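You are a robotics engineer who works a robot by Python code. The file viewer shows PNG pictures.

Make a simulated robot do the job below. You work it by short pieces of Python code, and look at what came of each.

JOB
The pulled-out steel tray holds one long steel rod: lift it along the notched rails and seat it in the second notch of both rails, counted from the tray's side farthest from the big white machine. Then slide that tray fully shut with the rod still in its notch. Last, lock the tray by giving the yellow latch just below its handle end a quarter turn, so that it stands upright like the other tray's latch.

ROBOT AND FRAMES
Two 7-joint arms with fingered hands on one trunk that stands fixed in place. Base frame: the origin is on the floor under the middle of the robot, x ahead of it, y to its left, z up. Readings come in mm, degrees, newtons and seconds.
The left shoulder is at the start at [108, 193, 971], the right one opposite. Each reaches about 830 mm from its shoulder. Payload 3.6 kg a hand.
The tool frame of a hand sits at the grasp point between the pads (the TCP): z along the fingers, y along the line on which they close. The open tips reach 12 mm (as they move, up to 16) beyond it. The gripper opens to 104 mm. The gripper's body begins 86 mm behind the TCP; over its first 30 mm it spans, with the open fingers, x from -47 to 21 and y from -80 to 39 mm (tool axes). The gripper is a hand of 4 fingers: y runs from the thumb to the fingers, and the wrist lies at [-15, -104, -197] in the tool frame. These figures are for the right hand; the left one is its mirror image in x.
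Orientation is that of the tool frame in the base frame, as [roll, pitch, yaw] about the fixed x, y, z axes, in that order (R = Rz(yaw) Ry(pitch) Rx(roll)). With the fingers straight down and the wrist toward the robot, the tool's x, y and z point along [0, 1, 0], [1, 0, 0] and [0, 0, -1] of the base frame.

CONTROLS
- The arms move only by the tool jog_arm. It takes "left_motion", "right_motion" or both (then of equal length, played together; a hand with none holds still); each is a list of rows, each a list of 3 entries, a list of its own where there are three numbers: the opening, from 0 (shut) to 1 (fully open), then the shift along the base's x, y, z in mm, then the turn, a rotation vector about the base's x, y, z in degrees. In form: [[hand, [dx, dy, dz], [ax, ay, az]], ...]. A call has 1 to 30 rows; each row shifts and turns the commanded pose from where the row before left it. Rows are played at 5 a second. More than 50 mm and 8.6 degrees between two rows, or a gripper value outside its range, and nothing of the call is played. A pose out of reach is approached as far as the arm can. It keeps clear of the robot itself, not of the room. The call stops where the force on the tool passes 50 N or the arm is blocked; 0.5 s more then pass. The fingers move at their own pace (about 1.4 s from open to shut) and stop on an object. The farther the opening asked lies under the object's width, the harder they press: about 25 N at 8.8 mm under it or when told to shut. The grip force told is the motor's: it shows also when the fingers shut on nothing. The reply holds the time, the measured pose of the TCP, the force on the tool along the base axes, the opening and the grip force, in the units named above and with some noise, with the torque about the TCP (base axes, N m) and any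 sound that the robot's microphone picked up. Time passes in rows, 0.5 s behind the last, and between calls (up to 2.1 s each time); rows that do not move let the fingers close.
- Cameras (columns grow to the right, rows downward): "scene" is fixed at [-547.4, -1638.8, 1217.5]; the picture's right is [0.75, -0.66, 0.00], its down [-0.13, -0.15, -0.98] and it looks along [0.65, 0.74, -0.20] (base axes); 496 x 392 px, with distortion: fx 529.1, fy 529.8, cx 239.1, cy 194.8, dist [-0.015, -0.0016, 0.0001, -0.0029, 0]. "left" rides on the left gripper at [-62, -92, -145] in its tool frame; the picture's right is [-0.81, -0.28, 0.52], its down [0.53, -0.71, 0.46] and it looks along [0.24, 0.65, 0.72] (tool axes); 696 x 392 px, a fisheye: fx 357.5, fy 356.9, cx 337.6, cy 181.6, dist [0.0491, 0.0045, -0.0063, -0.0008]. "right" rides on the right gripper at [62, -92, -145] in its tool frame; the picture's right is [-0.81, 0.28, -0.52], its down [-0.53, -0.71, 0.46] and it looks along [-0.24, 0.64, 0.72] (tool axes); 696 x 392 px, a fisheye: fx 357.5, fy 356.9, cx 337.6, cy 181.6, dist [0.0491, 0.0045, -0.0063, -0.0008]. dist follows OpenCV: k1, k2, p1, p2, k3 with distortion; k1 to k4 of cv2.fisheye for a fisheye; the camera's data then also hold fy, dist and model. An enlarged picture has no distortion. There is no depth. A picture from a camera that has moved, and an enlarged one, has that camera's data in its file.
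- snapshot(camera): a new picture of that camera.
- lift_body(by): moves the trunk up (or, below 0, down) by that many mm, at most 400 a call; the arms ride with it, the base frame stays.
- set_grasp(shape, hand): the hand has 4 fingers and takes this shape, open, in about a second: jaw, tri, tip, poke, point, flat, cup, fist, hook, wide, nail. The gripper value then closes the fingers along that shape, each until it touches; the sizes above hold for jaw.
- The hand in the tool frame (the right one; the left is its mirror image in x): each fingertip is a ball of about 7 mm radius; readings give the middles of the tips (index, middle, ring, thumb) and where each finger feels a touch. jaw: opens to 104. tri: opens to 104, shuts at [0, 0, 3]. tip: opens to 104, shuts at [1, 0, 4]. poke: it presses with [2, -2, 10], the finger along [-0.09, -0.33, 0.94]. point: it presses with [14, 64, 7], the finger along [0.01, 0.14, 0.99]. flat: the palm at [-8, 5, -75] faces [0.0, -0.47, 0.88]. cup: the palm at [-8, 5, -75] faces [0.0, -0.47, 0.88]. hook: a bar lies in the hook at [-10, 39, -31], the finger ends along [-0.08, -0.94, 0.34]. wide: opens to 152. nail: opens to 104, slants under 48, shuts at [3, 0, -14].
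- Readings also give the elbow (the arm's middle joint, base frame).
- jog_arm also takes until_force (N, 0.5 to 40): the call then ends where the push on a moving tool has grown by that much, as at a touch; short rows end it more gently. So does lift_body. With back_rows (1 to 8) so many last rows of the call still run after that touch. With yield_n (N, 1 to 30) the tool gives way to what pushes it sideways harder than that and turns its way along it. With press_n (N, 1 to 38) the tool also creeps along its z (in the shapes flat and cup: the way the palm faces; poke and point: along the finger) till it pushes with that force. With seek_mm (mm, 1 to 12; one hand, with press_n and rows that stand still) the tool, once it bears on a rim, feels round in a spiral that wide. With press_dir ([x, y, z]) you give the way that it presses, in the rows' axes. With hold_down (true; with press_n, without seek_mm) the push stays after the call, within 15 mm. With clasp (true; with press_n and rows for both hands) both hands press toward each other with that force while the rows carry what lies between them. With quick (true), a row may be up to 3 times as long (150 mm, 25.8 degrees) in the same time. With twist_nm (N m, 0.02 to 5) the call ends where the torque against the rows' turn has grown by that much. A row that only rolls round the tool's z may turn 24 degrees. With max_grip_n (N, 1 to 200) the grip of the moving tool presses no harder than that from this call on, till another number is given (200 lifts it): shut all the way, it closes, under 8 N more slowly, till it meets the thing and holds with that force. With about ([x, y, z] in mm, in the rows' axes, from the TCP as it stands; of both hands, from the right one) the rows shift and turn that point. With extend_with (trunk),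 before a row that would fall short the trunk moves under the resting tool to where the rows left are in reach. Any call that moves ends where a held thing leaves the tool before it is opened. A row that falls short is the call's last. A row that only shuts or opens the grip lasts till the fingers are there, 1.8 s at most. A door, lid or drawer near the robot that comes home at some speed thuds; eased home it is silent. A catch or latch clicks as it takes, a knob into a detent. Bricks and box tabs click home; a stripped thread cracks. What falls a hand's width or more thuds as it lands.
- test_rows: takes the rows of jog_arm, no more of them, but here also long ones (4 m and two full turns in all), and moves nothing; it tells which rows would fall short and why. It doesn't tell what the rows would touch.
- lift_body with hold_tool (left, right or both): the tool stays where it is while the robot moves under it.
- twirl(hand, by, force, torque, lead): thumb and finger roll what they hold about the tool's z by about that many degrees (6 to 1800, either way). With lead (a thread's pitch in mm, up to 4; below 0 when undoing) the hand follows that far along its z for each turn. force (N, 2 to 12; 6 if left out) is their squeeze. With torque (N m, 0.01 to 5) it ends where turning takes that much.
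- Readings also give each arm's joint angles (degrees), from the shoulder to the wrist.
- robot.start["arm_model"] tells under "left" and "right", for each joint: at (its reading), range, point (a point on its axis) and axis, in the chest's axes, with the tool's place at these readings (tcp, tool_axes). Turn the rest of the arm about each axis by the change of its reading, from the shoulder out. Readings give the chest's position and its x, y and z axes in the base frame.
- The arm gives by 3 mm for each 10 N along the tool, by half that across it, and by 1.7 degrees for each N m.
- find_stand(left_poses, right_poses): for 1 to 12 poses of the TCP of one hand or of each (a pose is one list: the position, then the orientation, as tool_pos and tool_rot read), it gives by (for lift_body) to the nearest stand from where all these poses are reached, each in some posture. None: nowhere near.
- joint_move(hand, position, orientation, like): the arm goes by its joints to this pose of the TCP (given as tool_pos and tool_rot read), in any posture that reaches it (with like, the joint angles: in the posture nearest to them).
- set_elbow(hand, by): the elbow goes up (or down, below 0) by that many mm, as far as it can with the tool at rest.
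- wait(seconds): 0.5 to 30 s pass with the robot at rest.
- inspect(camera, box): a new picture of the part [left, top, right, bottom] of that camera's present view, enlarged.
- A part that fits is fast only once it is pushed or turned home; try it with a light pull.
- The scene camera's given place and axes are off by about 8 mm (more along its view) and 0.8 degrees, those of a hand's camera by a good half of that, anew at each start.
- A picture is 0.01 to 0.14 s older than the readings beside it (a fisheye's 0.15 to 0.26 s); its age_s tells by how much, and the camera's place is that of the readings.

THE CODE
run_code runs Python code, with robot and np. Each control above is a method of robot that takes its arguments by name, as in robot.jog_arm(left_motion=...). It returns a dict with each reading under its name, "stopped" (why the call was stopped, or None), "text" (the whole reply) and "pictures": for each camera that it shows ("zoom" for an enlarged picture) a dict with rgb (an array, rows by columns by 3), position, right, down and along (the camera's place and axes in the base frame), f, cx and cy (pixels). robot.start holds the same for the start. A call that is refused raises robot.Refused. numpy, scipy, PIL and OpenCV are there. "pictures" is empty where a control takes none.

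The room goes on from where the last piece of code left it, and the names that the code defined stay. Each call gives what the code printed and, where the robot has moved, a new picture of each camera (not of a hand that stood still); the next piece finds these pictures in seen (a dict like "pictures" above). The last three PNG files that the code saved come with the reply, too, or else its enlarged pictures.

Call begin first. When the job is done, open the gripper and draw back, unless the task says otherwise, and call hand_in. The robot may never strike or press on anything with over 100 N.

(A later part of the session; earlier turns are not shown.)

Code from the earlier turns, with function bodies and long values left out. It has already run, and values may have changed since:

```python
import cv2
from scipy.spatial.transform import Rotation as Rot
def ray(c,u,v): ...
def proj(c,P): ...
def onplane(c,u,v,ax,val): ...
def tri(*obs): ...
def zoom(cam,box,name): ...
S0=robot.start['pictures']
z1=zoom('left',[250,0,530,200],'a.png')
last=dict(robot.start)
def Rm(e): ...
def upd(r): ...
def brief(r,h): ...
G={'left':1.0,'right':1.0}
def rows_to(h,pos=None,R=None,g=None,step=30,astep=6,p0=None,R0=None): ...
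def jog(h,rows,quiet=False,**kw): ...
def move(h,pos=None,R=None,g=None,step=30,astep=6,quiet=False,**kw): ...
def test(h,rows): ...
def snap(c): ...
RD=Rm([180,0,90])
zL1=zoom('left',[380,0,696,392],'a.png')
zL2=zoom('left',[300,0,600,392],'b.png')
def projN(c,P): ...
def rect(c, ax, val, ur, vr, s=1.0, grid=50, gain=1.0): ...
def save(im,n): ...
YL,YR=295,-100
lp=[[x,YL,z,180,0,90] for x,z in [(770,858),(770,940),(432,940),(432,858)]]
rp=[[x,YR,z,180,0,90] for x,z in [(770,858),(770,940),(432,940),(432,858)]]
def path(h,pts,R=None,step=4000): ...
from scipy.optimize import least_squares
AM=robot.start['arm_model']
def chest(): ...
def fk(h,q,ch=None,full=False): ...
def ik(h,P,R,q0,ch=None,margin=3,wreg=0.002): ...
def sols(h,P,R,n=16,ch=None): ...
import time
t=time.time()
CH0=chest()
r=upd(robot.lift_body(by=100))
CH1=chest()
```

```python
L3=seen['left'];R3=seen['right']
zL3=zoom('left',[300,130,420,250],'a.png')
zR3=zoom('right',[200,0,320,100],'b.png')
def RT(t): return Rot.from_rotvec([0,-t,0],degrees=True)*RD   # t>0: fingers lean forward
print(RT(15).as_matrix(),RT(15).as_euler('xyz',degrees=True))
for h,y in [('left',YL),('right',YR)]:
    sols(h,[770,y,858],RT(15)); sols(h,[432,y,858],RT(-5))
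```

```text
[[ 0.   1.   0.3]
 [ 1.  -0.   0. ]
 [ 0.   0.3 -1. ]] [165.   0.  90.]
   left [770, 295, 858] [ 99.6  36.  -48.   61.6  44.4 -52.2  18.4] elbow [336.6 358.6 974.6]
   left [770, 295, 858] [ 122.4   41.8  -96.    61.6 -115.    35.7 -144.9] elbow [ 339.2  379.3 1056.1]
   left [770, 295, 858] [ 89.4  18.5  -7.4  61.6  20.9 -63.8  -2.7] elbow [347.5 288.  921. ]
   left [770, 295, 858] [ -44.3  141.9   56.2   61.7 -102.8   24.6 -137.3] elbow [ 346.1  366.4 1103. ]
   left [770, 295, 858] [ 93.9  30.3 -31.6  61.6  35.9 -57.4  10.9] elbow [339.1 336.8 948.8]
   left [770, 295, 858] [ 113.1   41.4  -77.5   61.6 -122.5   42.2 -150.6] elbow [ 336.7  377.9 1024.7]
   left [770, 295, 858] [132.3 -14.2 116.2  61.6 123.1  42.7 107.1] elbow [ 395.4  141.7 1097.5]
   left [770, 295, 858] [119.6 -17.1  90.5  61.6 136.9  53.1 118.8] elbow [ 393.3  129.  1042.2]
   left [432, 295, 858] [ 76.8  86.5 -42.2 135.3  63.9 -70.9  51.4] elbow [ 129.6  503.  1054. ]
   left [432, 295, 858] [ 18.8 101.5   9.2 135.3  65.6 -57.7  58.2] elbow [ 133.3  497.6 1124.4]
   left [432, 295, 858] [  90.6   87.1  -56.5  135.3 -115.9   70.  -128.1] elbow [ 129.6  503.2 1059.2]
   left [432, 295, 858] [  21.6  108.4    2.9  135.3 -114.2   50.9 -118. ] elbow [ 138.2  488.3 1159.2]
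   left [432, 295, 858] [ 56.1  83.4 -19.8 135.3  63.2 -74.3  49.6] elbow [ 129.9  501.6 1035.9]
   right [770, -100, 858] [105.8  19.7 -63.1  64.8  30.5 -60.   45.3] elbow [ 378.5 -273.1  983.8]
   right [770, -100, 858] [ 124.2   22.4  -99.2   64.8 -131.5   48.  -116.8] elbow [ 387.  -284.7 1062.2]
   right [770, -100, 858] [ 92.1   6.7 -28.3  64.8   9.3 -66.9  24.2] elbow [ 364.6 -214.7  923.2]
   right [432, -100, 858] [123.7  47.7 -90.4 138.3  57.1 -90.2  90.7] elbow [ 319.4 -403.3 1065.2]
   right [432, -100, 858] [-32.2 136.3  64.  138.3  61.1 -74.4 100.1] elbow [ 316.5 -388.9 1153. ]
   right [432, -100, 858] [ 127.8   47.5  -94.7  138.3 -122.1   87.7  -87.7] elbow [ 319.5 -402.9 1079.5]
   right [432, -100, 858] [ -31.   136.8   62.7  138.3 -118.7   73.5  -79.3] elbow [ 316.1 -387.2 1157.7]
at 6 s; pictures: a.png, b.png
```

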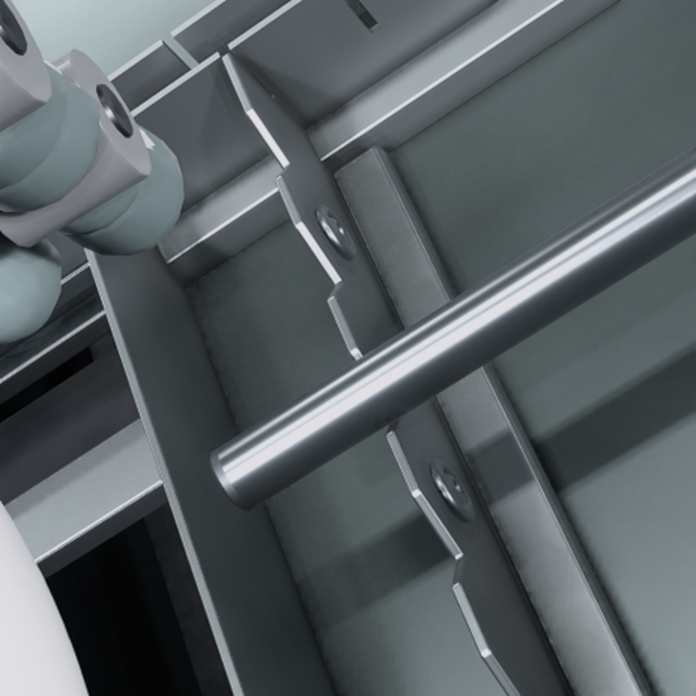

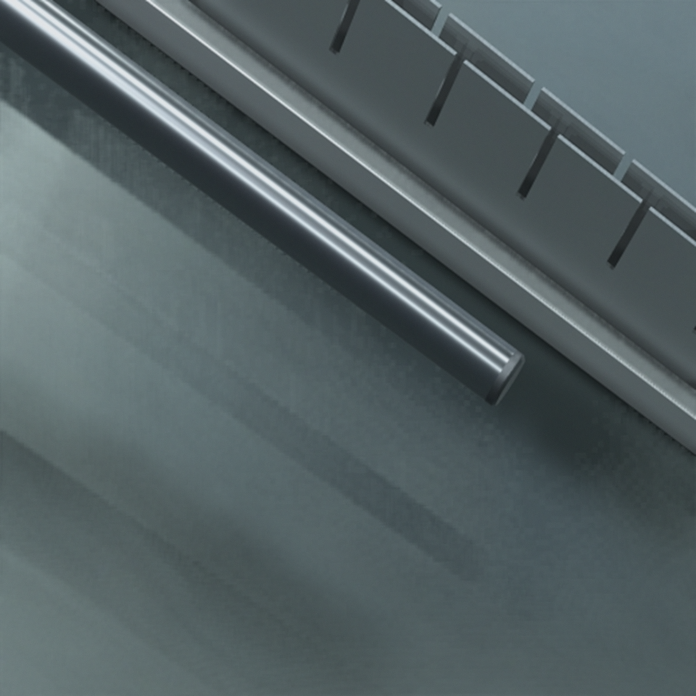

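```python
print(tri((z1,565,212),(zL1,364,55),(zR3,507,379)))
P,e=tri((zL3,228,481),(zL2,98,327));print(P,e)
for z in (860,865): print(onplane(zL3,228,481,2,z),onplane(zR3,507,379,2,z))
def diam(c,a,b,P):
    o,d1=ray(c,*a);o,d2=ray(c,*b);return np.linalg.norm(np.array(P)-o)*np.arccos(d1@d2)
print(diam(zL3,(213,452),(247,509),[770,500,863]),diam(zR3,(522,353),(494,405),[768,-305,863]))
print(tri((zL3,224,50),(zL2,103,220)))
```

```text
(array([ 766.2, -306.1,  860.4]), [3.5, 3.8, 7.2])
[775.9 501.7 856.8] [0.3, 0.3]
[773.6 500.2 860. ] [ 754.6 -305.3  860. ]
[769.8 498.3 865. ] [ 747.6 -306.   865. ]
20.536050416027617 20.88592751300882
(array([947.1, 449.3, 851.1]), [0.5, 0.5])
at 6 s; pictures: none, as the robot has not moved
```

```python
def jm(h,P,R,like=None):
    kw={} if like is None else {'like':[float(x) for x in like]}
    try:
        r=upd(robot.joint_move(hand=h,position=[float(x) for x in P],orientation=R.as_euler('xyz',degrees=True).tolist(),**kw));brief(r,h);return r
    except robot.Refused as e: print('refused',e)
ql,e=ik('left',np.array([660,YL,1050.]),RT(15),np.array([100,50,-50,80,50,-70,20.]),wreg=0.02);print(ql,e)
qr,e=ik('right',np.array([660,YR,1050.]),RT(15),np.array([110,30,-65,80,35,-70,45.]),wreg=0.02);print(qr,e)
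jm('left',[660,YL,1050],RT(15),ql)
```

```text
[120.8  54.8 -57.3  91.7  60.1 -75.6  31.7] 0.005248481599654568
[130.2  33.2 -71.2  94.2  51.9 -83.8  56.6] 0.007713314027407809
t 11.6 stop None | left pos [661.0, 295.2, 1050.2] rot [164.9, 0.0, 90.3] F [0.3, 0.8, -1.3] T [0.02, 0.0, 0.02] w 104.0 gf 0.0 q [116.3, 53.7, -52.6, 92.0, 57.6, -76.9, 30.9] elb [292.5, 428.4, 1062.8]
at 12 s; pictures: scene, left
```

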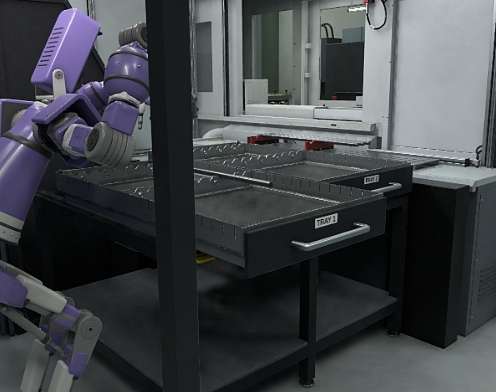

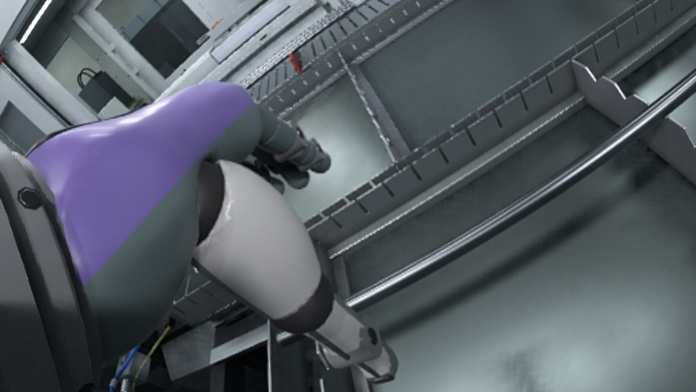

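```python
L4=seen['left']
def sim(h,q1,q0=None,n=10):
    q0=np.array(last[h+'_joint angles']) if q0 is None else q0
    for s in np.linspace(0,1,n+1):
        q=q0+(np.array(q1)-q0)*s;P,R,pts=fk(h,q,full=True);print(round(s,1),'tcp',P,'elb',pts[3],'wr',pts[5])
sim('right',qr)
for u in (150,175,198):
    o,d=ray(S0['scene'],u,195);print(u,[ (o+d*t)[:2] for t in (800,1000,1200,1400)])
```

```text
0.0 tcp [ 274.4 -424.5 1124.4] elb [  45.3 -503.2 1067.5] wr [ 169.2 -439.6 1321.3]
0.1 tcp [ 293.  -447.8 1096.3] elb [  41.8 -500.3 1035.8] wr [ 181.8 -477.5 1288.1]
0.2 tcp [ 321.9 -460.3 1060.4] elb [  52.1 -495.  1000.4] wr [ 205.7 -508.3 1245.4]
0.3 tcp [ 363.5 -455.2 1023. ] elb [  77.4 -486.4  967. ] wr [ 245.  -523.2 1200.1]
0.4 tcp [ 416.4 -428.9  992.4] elb [ 116.3 -474.   941.8] wr [ 299.4 -515.7 1162.1]
0.5 tcp [ 474.5 -381.5  975.4] elb [ 165.2 -457.9  930. ] wr [ 362.4 -482.6 1140.5]
0.6 tcp [ 529.7 -317.9  974.3] elb [ 218.7 -438.1  935.1] wr [ 423.5 -425.1 1139.3]
0.7 tcp [ 575.  -246.9  986.4] elb [ 270.5 -415.3  958.3] wr [ 471.3 -349.2 1156.1]
0.8 tcp [ 608.4 -179.8 1006.3] elb [ 314.1 -390.6  998.4] wr [ 498.9 -264.4 1182. ]
0.9 tcp [ 633.6 -127.7 1030.5] elb [ 344.3 -365.  1051.9] wr [ 507.  -182.3 1206.6]
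1.0 tcp [ 656.4  -99.9 1061. ] elb [ 357.6 -339.9 1114.1] wr [ 503.4 -114.9 1223.4]
150 [array([-135.8, -971.1]), array([ -33. , -804.2]), array([  69.9, -637.3]), array([ 172.8, -470.4])]
175 [array([-105. , -991.4]), array([   5.6, -829.6]), array([ 116.2, -667.7]), array([ 226.8, -505.9])]
198 [array([  -77.1, -1011.6]), array([  40.5, -854.7]), array([ 158. , -697.9]), array([ 275.6, -541.1])]
at 12 s; pictures: none, as the robot has not moved
```

```python
r=upd(robot.lift_body(by=80));CH2=chest();print(CH2)
qr,e=ik('right',np.array([620,YR,1120.]),RT(15),np.array([110,30,-65,80,35,-70,45.]),wreg=0.02);print(qr,e)
sim('right',qr,n=5)
jm('right',[620,YR,1120],RT(15),qr)
```

```text
(array([  56.6,   -0.1, 1158.8]), array([[ 0.9,  0. ,  0.5],
       [ 0. ,  1. ,  0. ],
       [-0.5,  0. ,  0.9]]))
[127.8  36.9 -76.  102.   53.7 -83.8  62.8] 0.0076607433772739346
0.0 tcp [ 276.7 -425.  1203.1] elb [  48.4 -505.  1146.6] wr [ 172.  -439.9 1400.2]
0.2 tcp [ 322.9 -453.  1139.7] elb [  53.4 -498.8 1084.9] wr [ 210.4 -496.1 1328.2]
0.4 tcp [ 410.7 -416.3 1076.5] elb [ 112.4 -480.4 1030.7] wr [ 297.5 -494.5 1252.8]
0.6 tcp [ 511.8 -306.5 1059.3] elb [ 207.5 -447.6 1024.7] wr [ 405.7 -403.  1231. ]
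0.8 tcp [ 579.1 -174.  1083.4] elb [ 296.4 -403.8 1084.3] wr [ 466.7 -250.4 1261.1]
1.0 tcp [ 620. -100. 1120.] elb [ 336.9 -357.2 1194.1] wr [ 468.  -115.  1283.5]
t 18.6 stop None | right pos [620.4, -99.4, 1119.4] rot [165.3, -0.1, 90.0] F [0.2, -0.9, 0.0] T [0.03, -0.02, 0.01] w 103.6 gf 0.1 q [123.3, 36.2, -72.4, 102.1, 51.1, -85.3, 61.6] elb [336.1, -354.0, 1185.3]
at 19 s; pictures: scene, right, left
```

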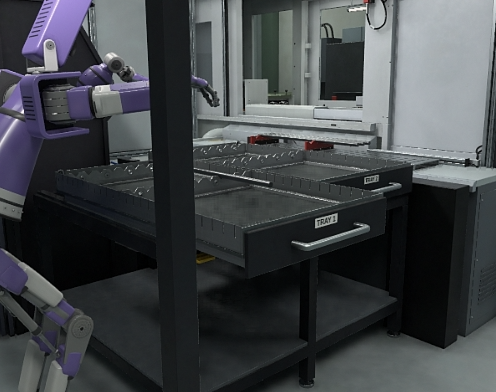

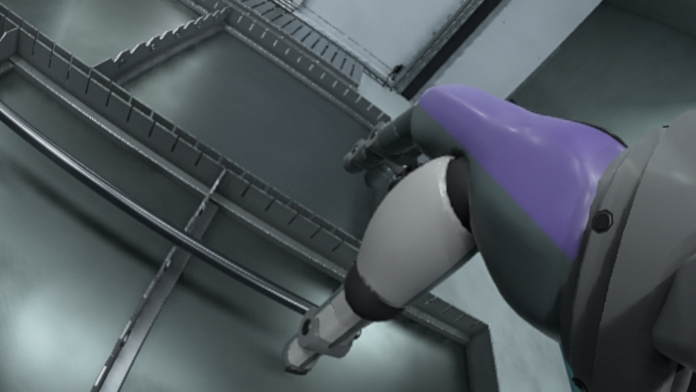

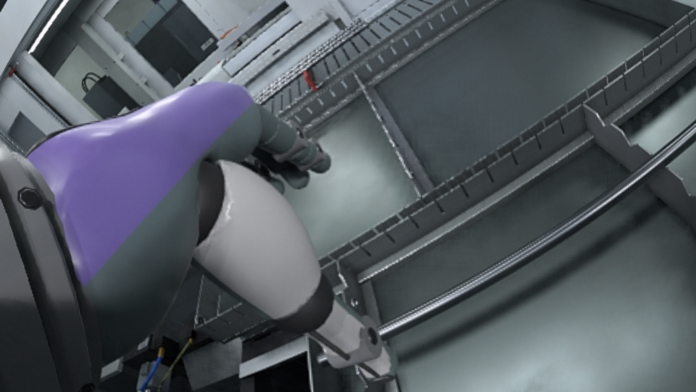

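```python
R4=seen['right'];L5=seen['left']
r=jog('right',[[0.19,[0,0,0],[0,0,0]]]);print(r['right_fingertips'])
zoom('scene',[180,55,245,120],'a.png')
zoom('right',[260,100,500,340],'b.png')
r=jog('right',[[0.6,[0,0,0],[0,0,0]]]);print(r['right_fingertips'])
r=upd(robot.lift_body(by=-80));CH1=chest();brief(r,'left');brief(r,'right')
def carry_test(h,y):
    rows=path(h,[[768,y,940],[768,y,850],[768,y,900]],RT(15))
    rows+=rows_to(h,[432,y,900],RT(-3),p0=[768,y,900],R0=RT(15),step=4000,astep=180)
    rows+=[[G[h],[0,0,-50],[0,0,0]],[G[h],[0,0,100],[0,0,0]]]
    test(h,rows)
carry_test('left',YL);carry_test('right',YR)
```

```text
t 20.6 stop None | right pos [620.6, -99.6, 1119.9] rot [165.2, -0.1, 90.0] F [0.7, 0.8, -0.5] T [0.01, 0.01, 0.0] w 20.3 gf 0.0 q [123.3, 36.3, -72.3, 102.1, 51.1, -85.4, 61.5] elb [336.1, -354.0, 1185.3]
   > right joints allow a turn about the tool's z of: [120.0, -130.0]
[[6.8, 17.0, 4.5], [-11.5, 16.3, 3.8], [-27.0, 17.0, 0.2], [0.5, -18.2, 2.7]]
t 21.7 stop None | right pos [620.6, -99.6, 1119.9] rot [165.2, -0.1, 90.0] F [-0.8, 0.2, 0.2] T [0.0, 0.02, -0.01] w 61.1 gf 0.2 q [123.3, 36.3, -72.3, 102.1, 51.1, -85.4, 61.5] elb [336.1, -354.0, 1185.3]
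   > right joints allow a turn about the tool's z of: [120.0, -130.0]
[[5.1, 38.5, 3.9], [-10.3, 37.7, 4.6], [-27.8, 38.2, 0.4], [-0.1, -38.9, 2.9]]
t 23.2 stop None | left pos [660.2, 295.9, 1051.3] rot [165.0, -0.3, 90.1] F [0.7, -0.5, 0.7] T [-0.01, -0.02, -0.03] w 104.0 gf 0.0 q [98.6, 36.7, -18.4, 92.1, 38.3, -93.2, 15.8] elb [329.7, 371.7, 997.6]
t 23.2 stop None | right pos [618.7, -100.0, 1041.4] rot [165.2, -0.1, 90.0] F [0.1, -0.4, 1.0] T [0.01, -0.01, -0.01] w 61.2 gf 0.0 q [105.9, 24.9, -41.3, 105.4, 32.6, -103.0, 45.2] elb [370.3, -306.4, 1013.8]
every row is in reach
left fingertips at the last pose, as now bent (base frame): [[490.0, 288.0, 943.0], [491.0, 305.0, 942.0], [492.0, 322.0, 945.0], [373.0, 294.0, 950.0]]
every row is in reach
right fingertips at the last pose, as now bent (base frame): [[471.0, -94.0, 943.0], [471.0, -111.0, 943.0], [471.0, -127.0, 947.0], [394.0, -100.0, 947.0]]
at 23 s; pictures: scene, right, left, a.png, b.png
```

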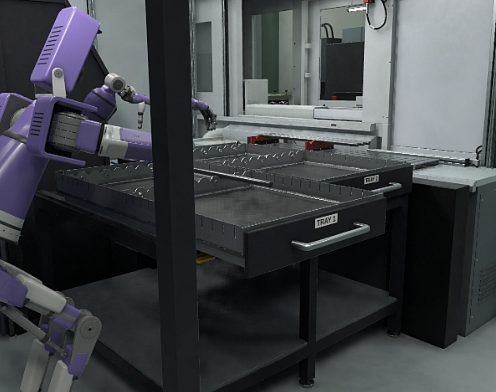

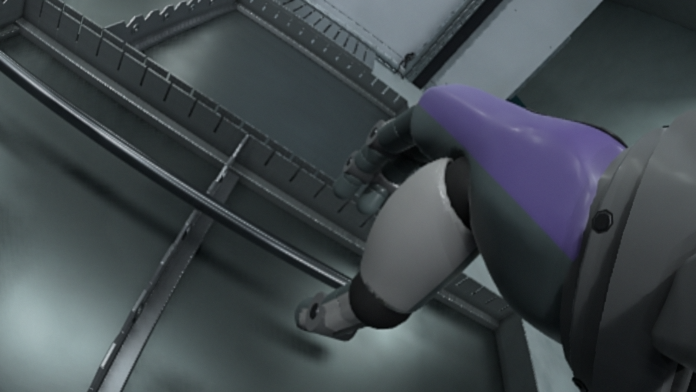

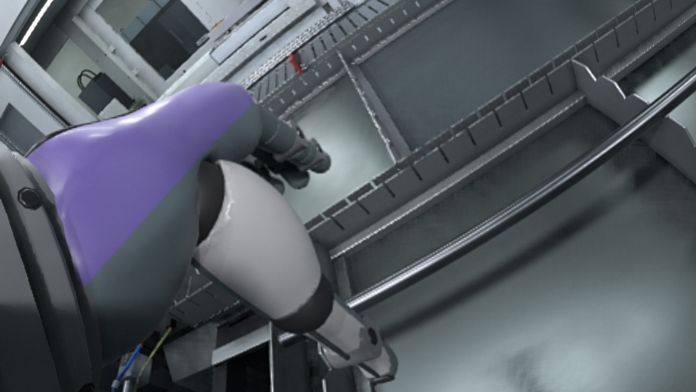

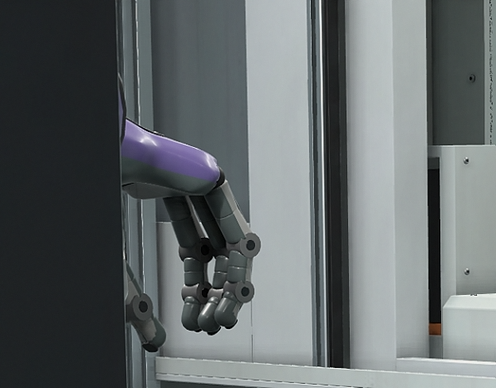

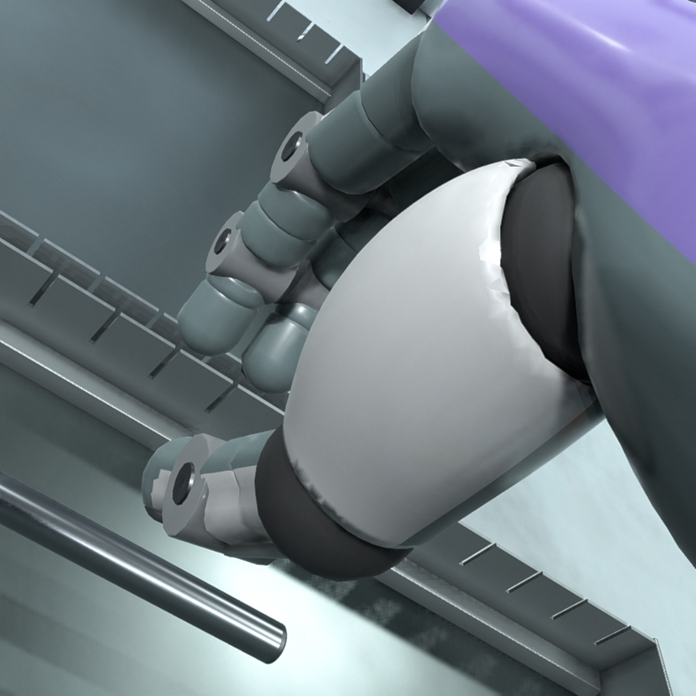

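```python
R5=seen['right']
def move2(pl,Rl,pr,Rr,gl=None,gr=None,step=30,astep=6,hold=0,**kw):
    a=rows_to('left',pl,Rl,gl,step,astep);b=rows_to('right',pr,Rr,gr,step,astep);n=max(len(a),len(b))
    def res(a):
        d=np.array(a[0][1])*len(a)/n;rv=np.array(a[0][2])*len(a)/n
        return [[a[0][0],d.tolist(),rv.tolist()]]*n+[[a[0][0],[0,0,0],[0,0,0]]]*hold
    return jog2(res(a),res(b),**kw)
def jog2(a,b,quiet=False,**kw):
    for i in range(0,len(a),30):
        r=upd(robot.jog_arm(left_motion=a[i:i+30],right_motion=b[i:i+30],**kw))
        if r['stopped']:break
    G['left']=a[-1][0];G['right']=b[-1][0]
    if not quiet: brief(r,'left');brief(r,'right')
    return r
r=upd(robot.set_elbow(hand='right',by=60));brief(r,'right')
r=upd(robot.set_elbow(hand='left',by=60));brief(r,'left')
r=move2([748,YL,925],RT(15),[748,YR,925],RT(15),0.65,0.65,step=20)
```

```text
t 24.2 stop None | right pos [620.1, -99.2, 1039.3] rot [165.2, 0.0, 89.9] F [1.0, -0.3, 0.8] T [-0.01, 0.0, -0.01] w 61.2 gf 0.1 q [118.1, 33.8, -59.2, 105.4, 44.6, -93.7, 56.9] elb [357.9, -343.8, 1066.2]
t 25.5 stop None | left pos [660.0, 294.7, 1050.4] rot [165.1, 0.0, 90.0] F [0.0, 0.9, 1.0] T [0.0, 0.0, -0.01] w 104.0 gf 0.0 q [109.4, 50.8, -43.4, 92.1, 53.6, -80.2, 28.2] elb [296.7, 422.7, 1052.2]
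t 27.8 stop None | left pos [749.5, 295.7, 923.6] rot [165.1, 0.0, 90.0] F [0.5, -0.4, 0.3] T [0.01, -0.01, -0.01] w 66.3 gf 0.0 q [103.1, 40.2, -48.6, 69.7, 46.9, -59.9, 21.4] elb [329.5, 376.9, 1004.8]
   > left joints allow a turn about the tool's z of: [50.0, -90.0]
   > right joints allow a turn about the tool's z of: [70.0, -70.0]
t 27.8 stop None | right pos [746.8, -98.8, 925.3] rot [165.1, 0.3, 90.0] F [-0.6, 0.3, -0.1] T [0.02, -0.02, -0.03] w 66.9 gf 0.1 q [111.1, 23.7, -65.6, 73.6, 35.6, -67.7, 47.7] elb [380.2, -293.8, 1022.5]
   > left joints allow a turn about the tool's z of: [50.0, -90.0]
   > right joints allow a turn about the tool's z of: [70.0, -70.0]
at 28 s; pictures: scene, right, left
```

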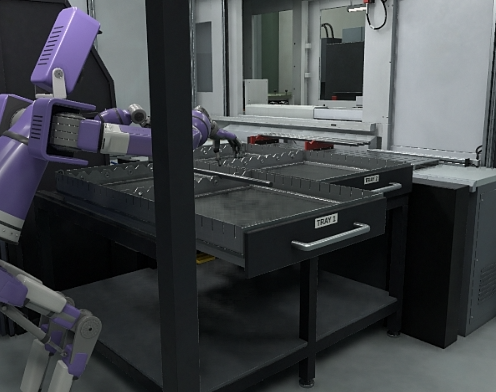

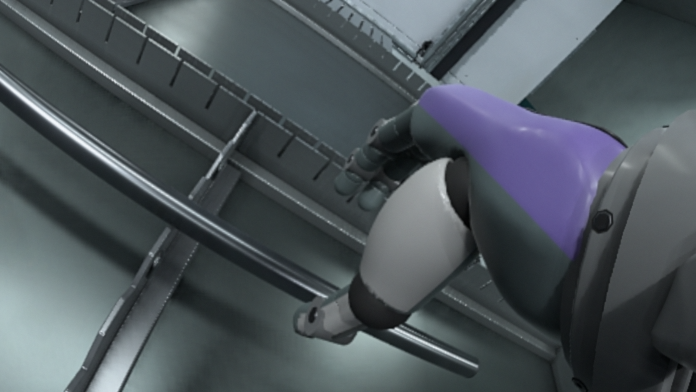

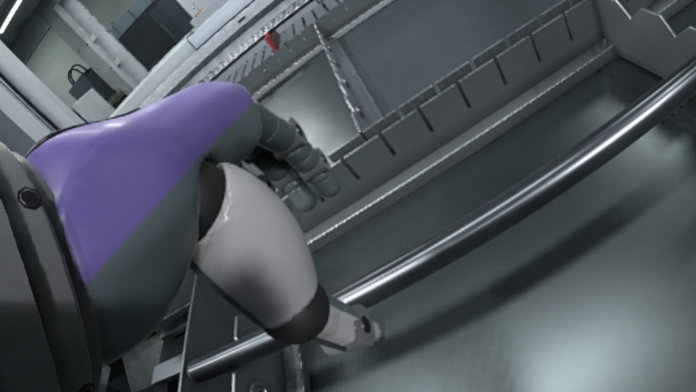

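```python
L6=snap('left');R6=snap('right')
ims=[]
for c in (L4,L6):
    ims.append(rect(c,2,860,(1,520,100),(0,800,740),2.3,grid=10))
for c in (R4,R5,R6):
    ims.append(rect(c,2,860,(1,100,-320),(0,800,740),2.3,grid=10))
save(np.vstack(ims),'a.png')
```

```text
at 28 s; pictures: a.png
```

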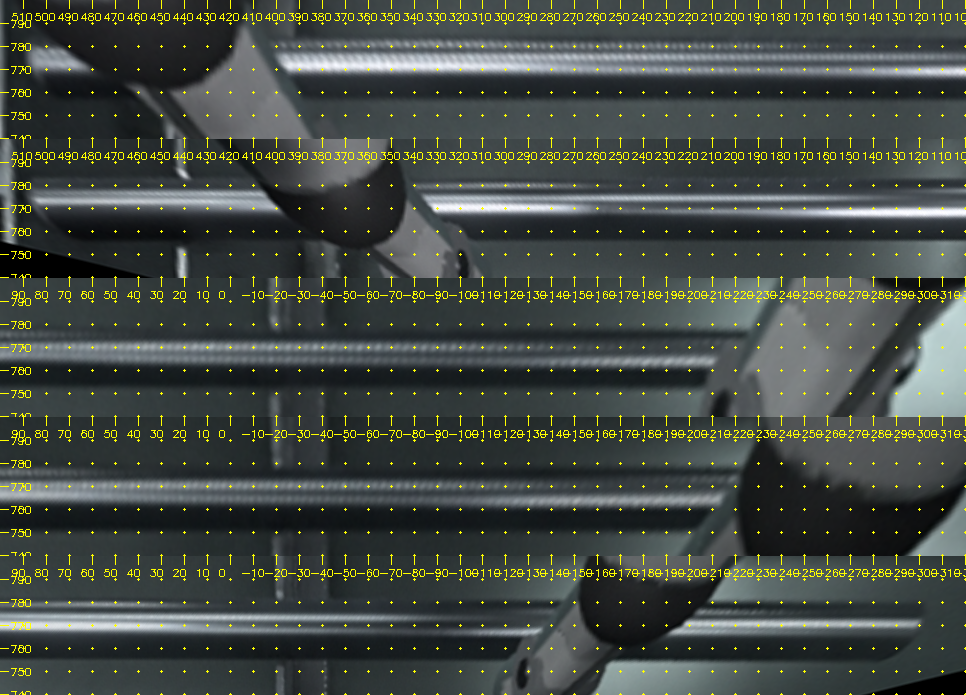

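```python
r=move2([771.5,YL,851],RT(15),[771.5,YR,851],RT(15),0.65,0.65,step=10,until_force=6)
```

```text
t 31.4 stop None | left pos [769.0, 292.9, 852.3] rot [165.1, 0.1, 89.9] F [0.0, 0.3, -0.2] T [0.0, 0.01, 0.01] w 66.3 gf 0.1 q [98.2, 35.5, -49.1, 60.3, 44.4, -49.9, 18.9] elb [332.7, 354.2, 979.7]
   > left joints allow a turn about the tool's z of: [40.0, -80.0]
   > right joints allow a turn about the tool's z of: [60.0, -60.0]
t 31.4 stop None | right pos [773.1, -102.7, 851.4] rot [164.7, -0.1, 89.8] F [0.2, 0.2, 0.1] T [-0.02, -0.02, 0.01] w 66.9 gf 0.1 q [105.2, 19.7, -66.3, 62.6, 30.8, -56.5, 47.1] elb [372.8, -275.8, 993.4]
   > left joints allow a turn about the tool's z of: [40.0, -80.0]
   > right joints allow a turn about the tool's z of: [60.0, -60.0]
at 31 s; pictures: scene, right, left
```

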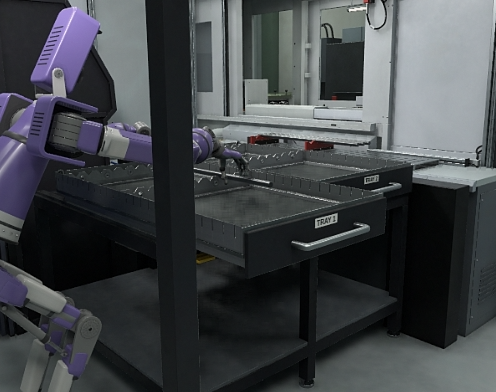

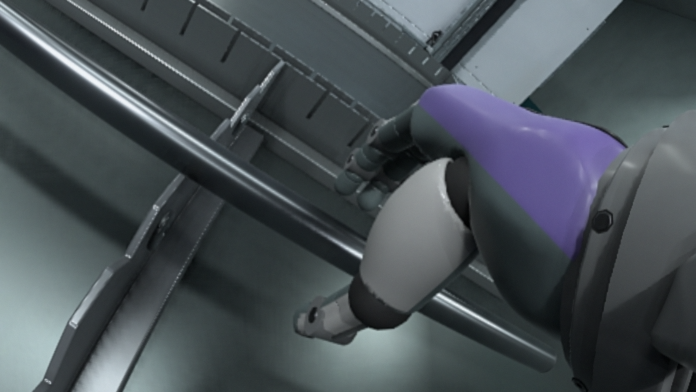

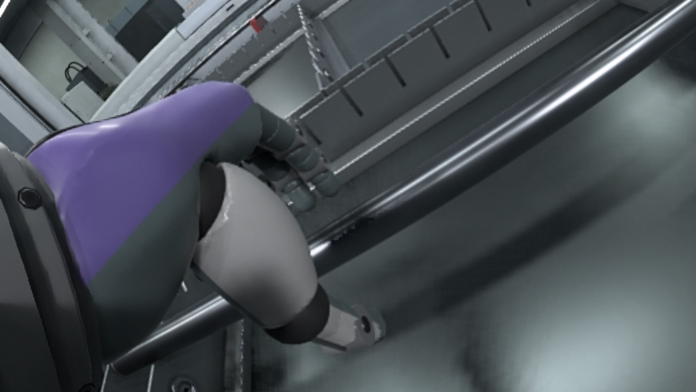

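```python
Z=[0,0,0]
a=[[0.32,[0.5,0,-0.3],Z]]*3+[[0.32,Z,Z]]*2
b=[[0.32,[-0.5,0,0],Z]]*3+[[0.32,Z,Z]]*2
r=jog2(a,b)
a=[[0.0,Z,Z]]*4
r=jog2(a,a);print(r['left_fingertips'],r['right_fingertips']);print(r['text'])
```

```text
t 33.3 stop None | left pos [772.5, 293.7, 851.1] rot [165.1, 0.0, 90.0] F [0.3, 0.2, -0.4] T [0.0, 0.02, -0.02] w 33.6 gf 0.0 q [98.5, 35.1, -49.1, 59.2, 44.6, -49.5, 18.3] elb [338.5, 353.6, 980.0]
   > left joints allow a turn about the tool's z of: [40.0, -70.0]
   > right joints allow a turn about the tool's z of: [60.0, -60.0]
t 33.3 stop None | right pos [771.7, -103.3, 851.2] rot [164.7, -0.1, 89.8] F [0.7, 0.4, 0.9] T [0.0, -0.04, 0.01] w 33.4 gf 0.1 q [105.1, 19.9, -66.2, 62.9, 30.8, -56.6, 47.2] elb [378.2, -275.4, 991.8]
   > left joints allow a turn about the tool's z of: [40.0, -70.0]
   > right joints allow a turn about the tool's z of: [60.0, -60.0]
t 35.1 stop None | left pos [771.7, 294.2, 851.3] rot [165.1, -0.1, 89.9] F [3.1, 1.2, -0.1] T [0.01, -0.05, -0.1] w 16.2 gf 24.7 q [98.5, 35.0, -49.2, 59.0, 44.6, -49.3, 18.0] elb [338.5, 353.6, 980.0]
   > left joints allow a turn about the tool's z of: [40.0, -70.0]
   > right joints allow a turn about the tool's z of: [60.0, -60.0]
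t 35.1 stop None | right pos [772.5, -102.7, 850.3] rot [164.6, -0.1, 90.2] F [2.7, 0.3, -0.1] T [-0.07, -0.03, 0.11] w 16.4 gf 24.8 q [105.2, 19.9, -66.3, 62.8, 30.8, -56.4, 46.9] elb [377.1, -273.5, 993.0]
   > left joints allow a turn about the tool's z of: [40.0, -70.0]
   > right joints allow a turn about the tool's z of: [60.0, -60.0]
[[-5.2, 16.8, 3.6], [10.6, 16.3, 3.3], [27.3, 17.0, 0.2], [0.2, -15.2, 2.1]] [[4.9, 15.5, 4.3], [-11.1, 15.3, 3.8], [-26.9, 16.9, 0.2], [0.0, -14.9, 2.2]]
time: 35.1
left_tool_pos: [771.7, 294.2, 851.3]
left_tool_rot: [165.1, -0.1, 89.9]
left_ft_force: [3.1, 1.2, -0.1]
left_mean force: [1.96, 0.44, 0.43]
left_wrist_torque: [0.01, -0.05, -0.1]
left_grip_width: 16.2
left_gripper_force: 24.7
left_shape: jaw
left_fingertips: [[-5.2, 16.8, 3.6], [10.6, 16.3, 3.3], [27.3, 17.0, 0.2], [0.2, -15.2, 2.1]]
left_touch: [[-5.1, 12.0, 3.1], [11.0, 11.9, 2.8], [27.8, 12.5, -0.9], [-0.2, -10.4, 2.5]]
left_joint angles: [98.5, 35.0, -49.2, 59.0, 44.6, -49.3, 18.0]
left_elbow: [338.5, 353.6, 980.0]
right_tool_pos: [772.5, -102.7, 850.3]
right_tool_rot: [164.6, -0.1, 90.2]
right_ft_force: [2.7, 0.3, -0.1]
right_mean force: [1.7, 0.24, 0.45]
right_wrist_torque: [-0.07, -0.03, 0.11]
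right_grip_width: 16.4
right_gripper_force: 24.8
right_shape: jaw
right_fingertips: [[4.9, 15.5, 4.3], [-11.1, 15.3, 3.8], [-26.9, 16.9, 0.2], [0.0, -14.9, 2.2]]
right_touch: [[5.2, 11.4, 3.2], [-11.2, 11.7, 2.9], [-27.3, 12.7, -0.3], [-0.3, -10.2, 2.0]]
right_joint angles: [105.2, 19.9, -66.3, 62.8, 30.8, -56.4, 46.9]
right_elbow: [377.1, -273.5, 993.0]
left joints allow a turn about the tool's z of: [40.0, -70.0]
right joints allow a turn about the tool's z of: [60.0, -60.0]
trunk travel left (down, up): [-310.0, 226.0]
chest position: [69.6, 0.4, 1089.1]
chest axes: [[0.8304, -0.0001, -0.5571], [0.0, 1.0, -0.0001], [0.5571, 0.0001, 0.8304]]
at 35 s; pictures: scene, right, left
```

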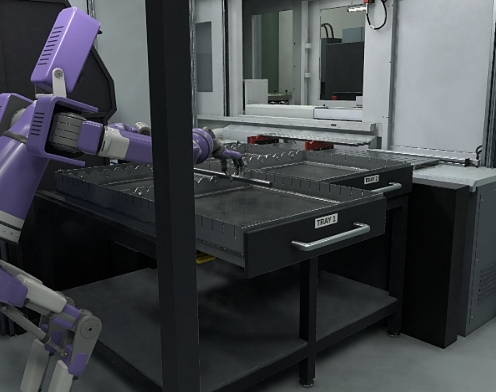

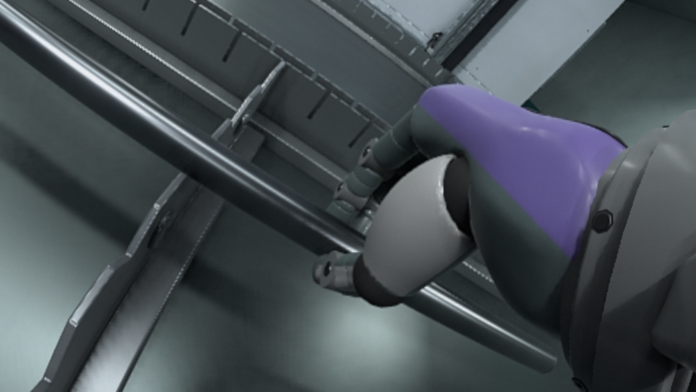

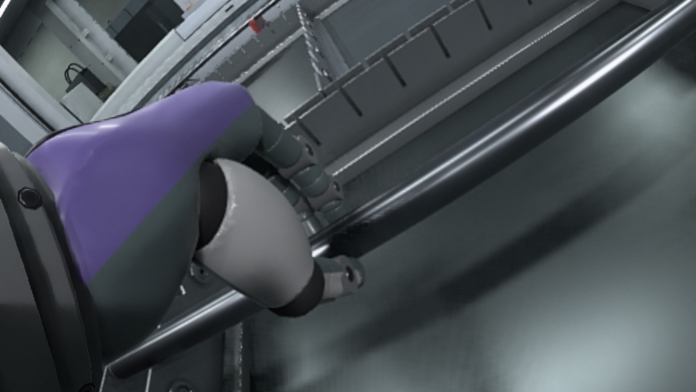

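```python
def toolP(h,p): return np.array(last[h+'_tool_pos'])+Rm(last[h+'_tool_rot']).apply(p)
for h,box,n in (('right',[270,140,430,300],'a.png'),('left',[260,140,420,300],'b.png')):
    z=zoom(h,box,n);im=z['rgb'].copy()
    for t in last[h+'_fingertips']:
        p=proj(z,toolP(h,t));cv2.circle(im,tuple(int(x) for x in p),3,(255,0,0),-1)
    for zz,col in ((-9,(0,255,0)),(2.5,(255,255,0))):
        for x in range(-60,61,10):
            p=proj(z,toolP(h,[x,0.5,zz]));cv2.circle(im,tuple(int(x) for x in p),2,col,-1)
    save(im,n)
zoom('scene',[205,145,275,200],'c.png')
```

```text
at 35 s; pictures: a.png, b.png, c.png
```

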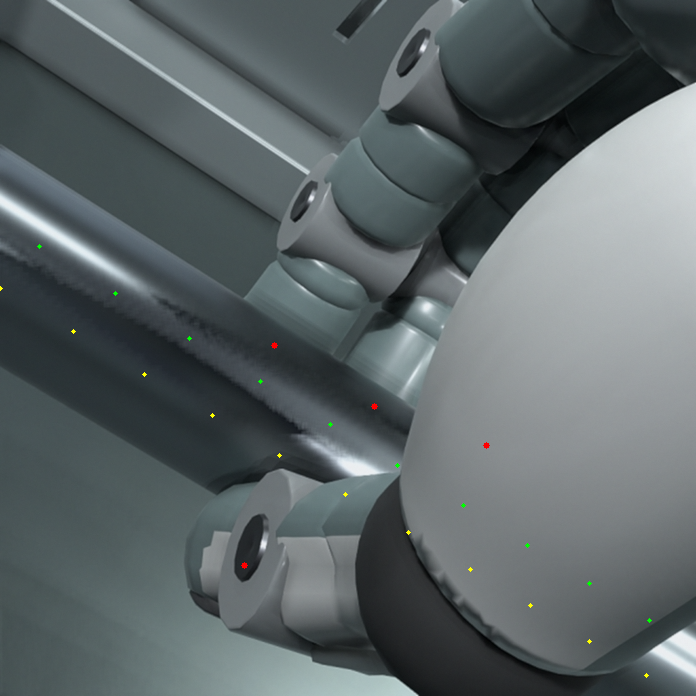

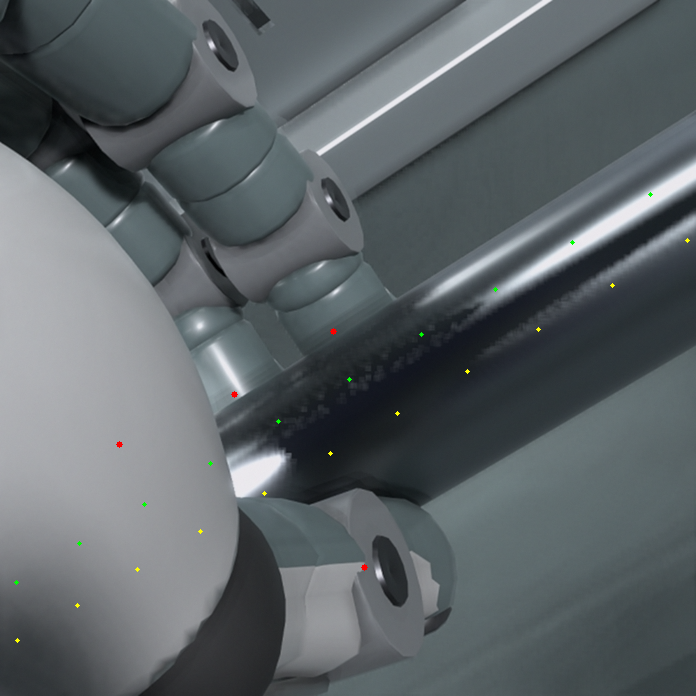

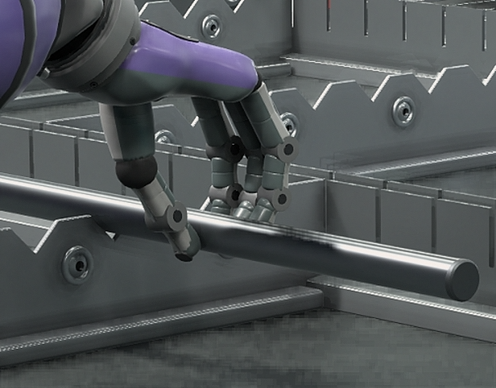

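```python
a=[[0.35,Z,Z]]*3
r=jog2(a,a,quiet=True)
d=(RT(15).apply([0,0,4])+np.array([0.3,0,0])).tolist()
a=[[0.35,d,Z]]*2+[[0.35,Z,Z]]
r=jog2(a,a,quiet=True)
a=[[0.0,Z,Z]]*4
r=jog2(a,a)
for k in ('left_fingertips','left_touch','right_fingertips','right_touch','left_mean force','right_mean force'):print(k,r.get(k))
zoom('right',[270,140,430,300],'a.png');zoom('left',[260,140,420,300],'b.png');zoom('scene',[205,145,275,200],'c.png')
```

```text
t 40.4 stop None | left pos [776.3, 294.5, 838.5] rot [165.1, 0.0, 90.0] F [0.2, 0.5, -6.3] T [-0.02, -0.05, -0.02] w 7.7 gf 24.9 q [97.9, 34.2, -49.3, 57.4, 44.2, -47.7, 17.7] elb [335.4, 348.7, 977.1]
   > left joints allow a turn about the tool's z of: [30.0, -70.0]
   > right joints allow a turn about the tool's z of: [60.0, -50.0]
t 40.4 stop None | right pos [775.3, -101.9, 837.0] rot [164.9, -0.1, 89.9] F [1.1, 0.0, -5.6] T [0.03, 0.02, -0.04] w 6.0 gf 25.5 q [104.3, 19.1, -66.4, 61.2, 30.1, -55.0, 47.2] elb [376.1, -268.6, 986.9]
   > left joints allow a turn about the tool's z of: [30.0, -70.0]
   > right joints allow a turn about the tool's z of: [60.0, -50.0]
left_fingertips [[-8.3, 7.8, 2.8], [10.9, 6.0, 1.8], [27.5, 11.7, -1.5], [0.3, -7.7, 1.2]]
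left_touch [[-9.3, 11.2, -6.6], [11.4, 7.4, -3.3], [27.1, 8.6, -5.1], [-0.6, -8.0, -9.4]]
right_fingertips [[6.6, 8.2, 2.8], [-10.7, 5.4, 2.0], [-27.0, 9.6, -1.1], [-1.1, -6.3, 1.8]]
right_touch [[6.7, 13.8, -12.0], [-10.7, 8.2, -6.5], [-28.5, 10.7, -6.4], [-1.3, -5.8, -10.1]]
left_mean force [0.37, 0.19, -2.26]
right_mean force [0.71, -0.32, -2.02]
at 40 s; pictures: scene, right, left, a.png, b.png, c.png
```

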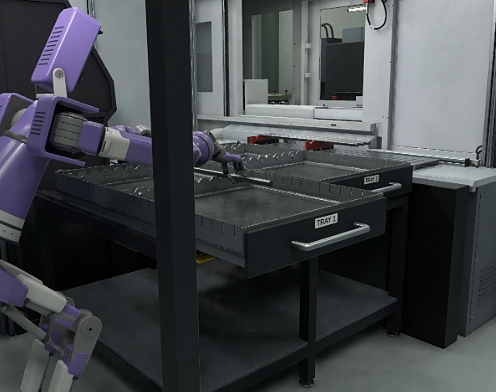

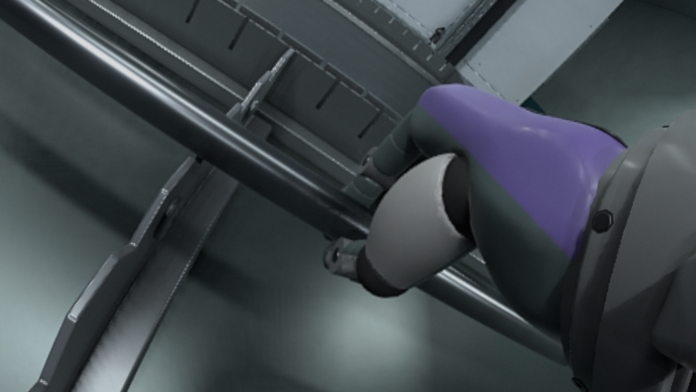

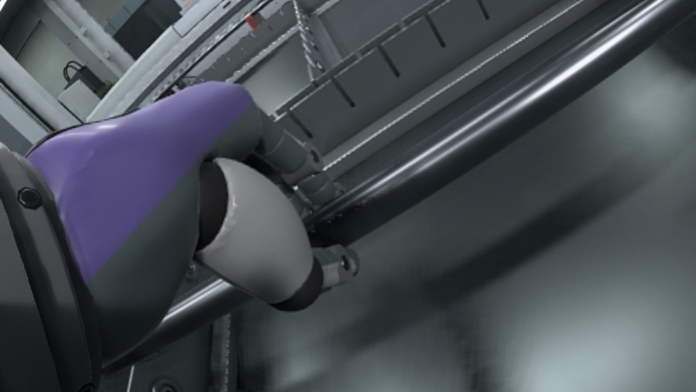

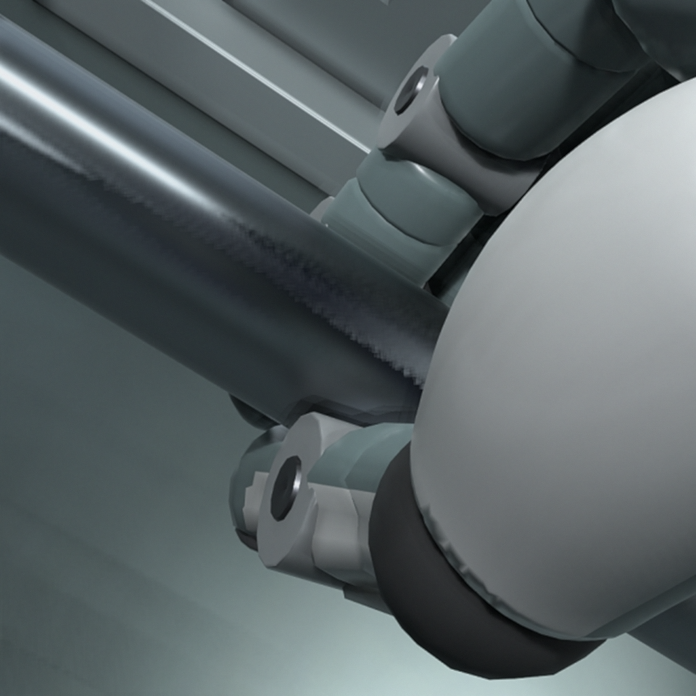

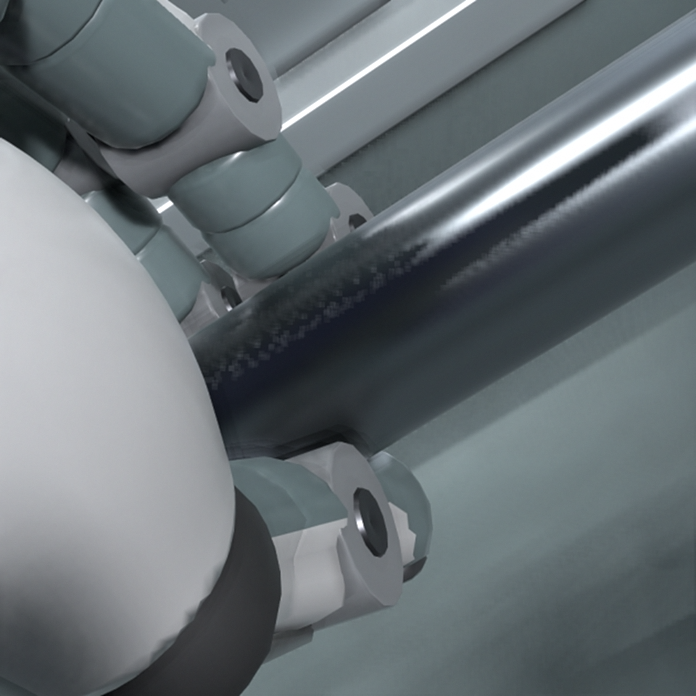

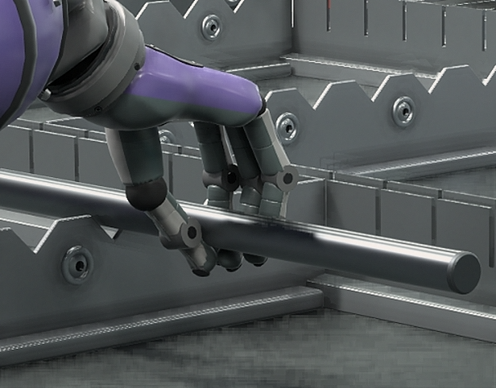

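```python
a=[[0.0,[0,0,8.5],Z]]*6+[[0.0,Z,Z]]*3
r=jog2(a,a)
for k in ('left_fingertips','left_touch','right_fingertips','right_touch','left_mean force','right_mean force'):print(k,r.get(k))
zoom('scene',[150,130,290,230],'c.png')
```

```text
t 42.5 stop None | left pos [775.3, 294.4, 891.0] rot [165.0, 0.0, 90.1] F [0.0, 1.7, -12.4] T [-0.04, -0.01, 0.05] w 6.6 gf 25.6 q [102.8, 35.5, -49.6, 59.9, 46.1, -53.6, 17.9] elb [341.2, 358.6, 1000.6]
   > left joints allow a turn about the tool's z of: [40.0, -70.0]
   > right joints allow a turn about the tool's z of: [60.0, -60.0]
t 42.5 stop None | right pos [774.4, -101.6, 893.3] rot [164.8, -0.1, 89.9] F [-0.1, -2.6, -11.8] T [0.03, 0.0, 0.02] w 5.9 gf 25.1 q [108.9, 20.0, -65.0, 63.7, 33.9, -60.4, 44.8] elb [379.7, -273.8, 1015.3]
   > left joints allow a turn about the tool's z of: [40.0, -70.0]
   > right joints allow a turn about the tool's z of: [60.0, -60.0]
left_fingertips [[-10.3, 6.2, 3.0], [11.4, 6.4, 2.6], [25.9, 10.8, -1.2], [-1.8, -9.4, 0.5]]
left_touch [[-10.5, 9.8, -6.6], [10.8, 6.8, -4.7], [26.9, 7.5, -4.9], [-2.3, -8.4, -8.6]]
right_fingertips [[6.6, 8.2, 2.8], [-10.7, 5.4, 2.0], [-27.0, 9.6, -1.1], [-1.1, -6.3, 1.8]]
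right_touch [[6.4, 13.4, -12.6], [-11.2, 8.2, -6.9], [-27.0, 9.8, -6.9], [-0.6, -8.4, -11.6]]
left_mean force [0.36, 2.73, -11.74]
right_mean force [-0.33, -2.54, -11.84]
at 43 s; pictures: scene, right, left, c.png
```

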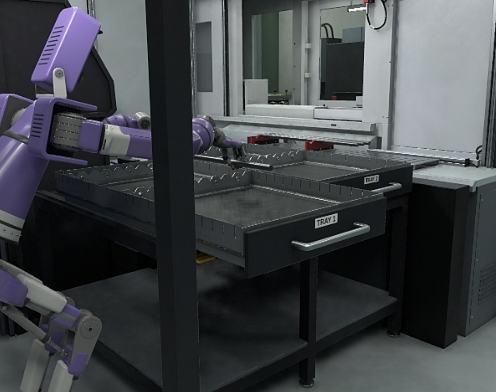

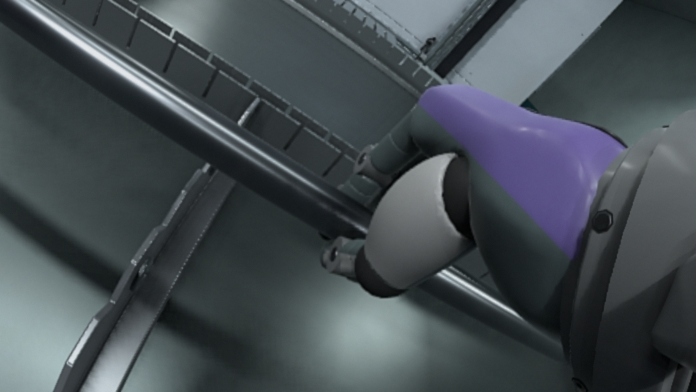

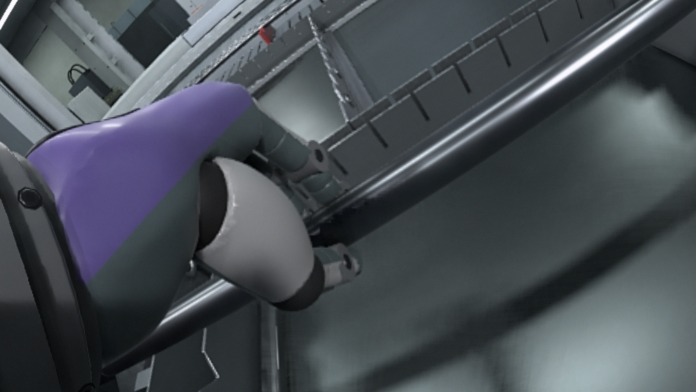

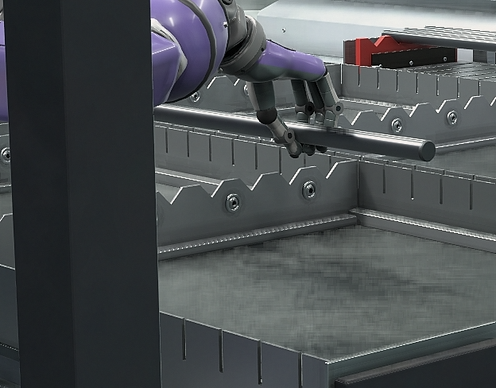

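```python
def zoomg(cam,box,name,gam=0.55):
    z=robot.inspect(camera=cam,box=box)['pictures']['zoom']
    save((255*(z['rgb']/255.)**gam).astype(np.uint8),name);return z
za=zoomg('scene',[0,0,240,190],'a.png')
zb=zoomg('scene',[0,170,260,392],'b.png')
zc=zoomg('scene',[250,170,496,392],'c.png')
n=17
a=[[0.0,[-339.6/n,0,0],[0,18/n,0]]]*n
print(robot.test_rows(left_motion=a,right_motion=a)['text'])
```

```text
every row is in reach
left fingertips at the last pose, as now bent (base frame): [[442.0, 284.0, 891.0], [441.0, 305.0, 891.0], [446.0, 321.0, 895.0], [426.0, 293.0, 894.0]]
right fingertips at the last pose, as now bent (base frame): [[442.0, -97.0, 891.0], [439.0, -114.0, 892.0], [444.0, -130.0, 895.0], [428.0, -104.0, 894.0]]
at 43 s; pictures: scene, a.png, b.png, c.png
```

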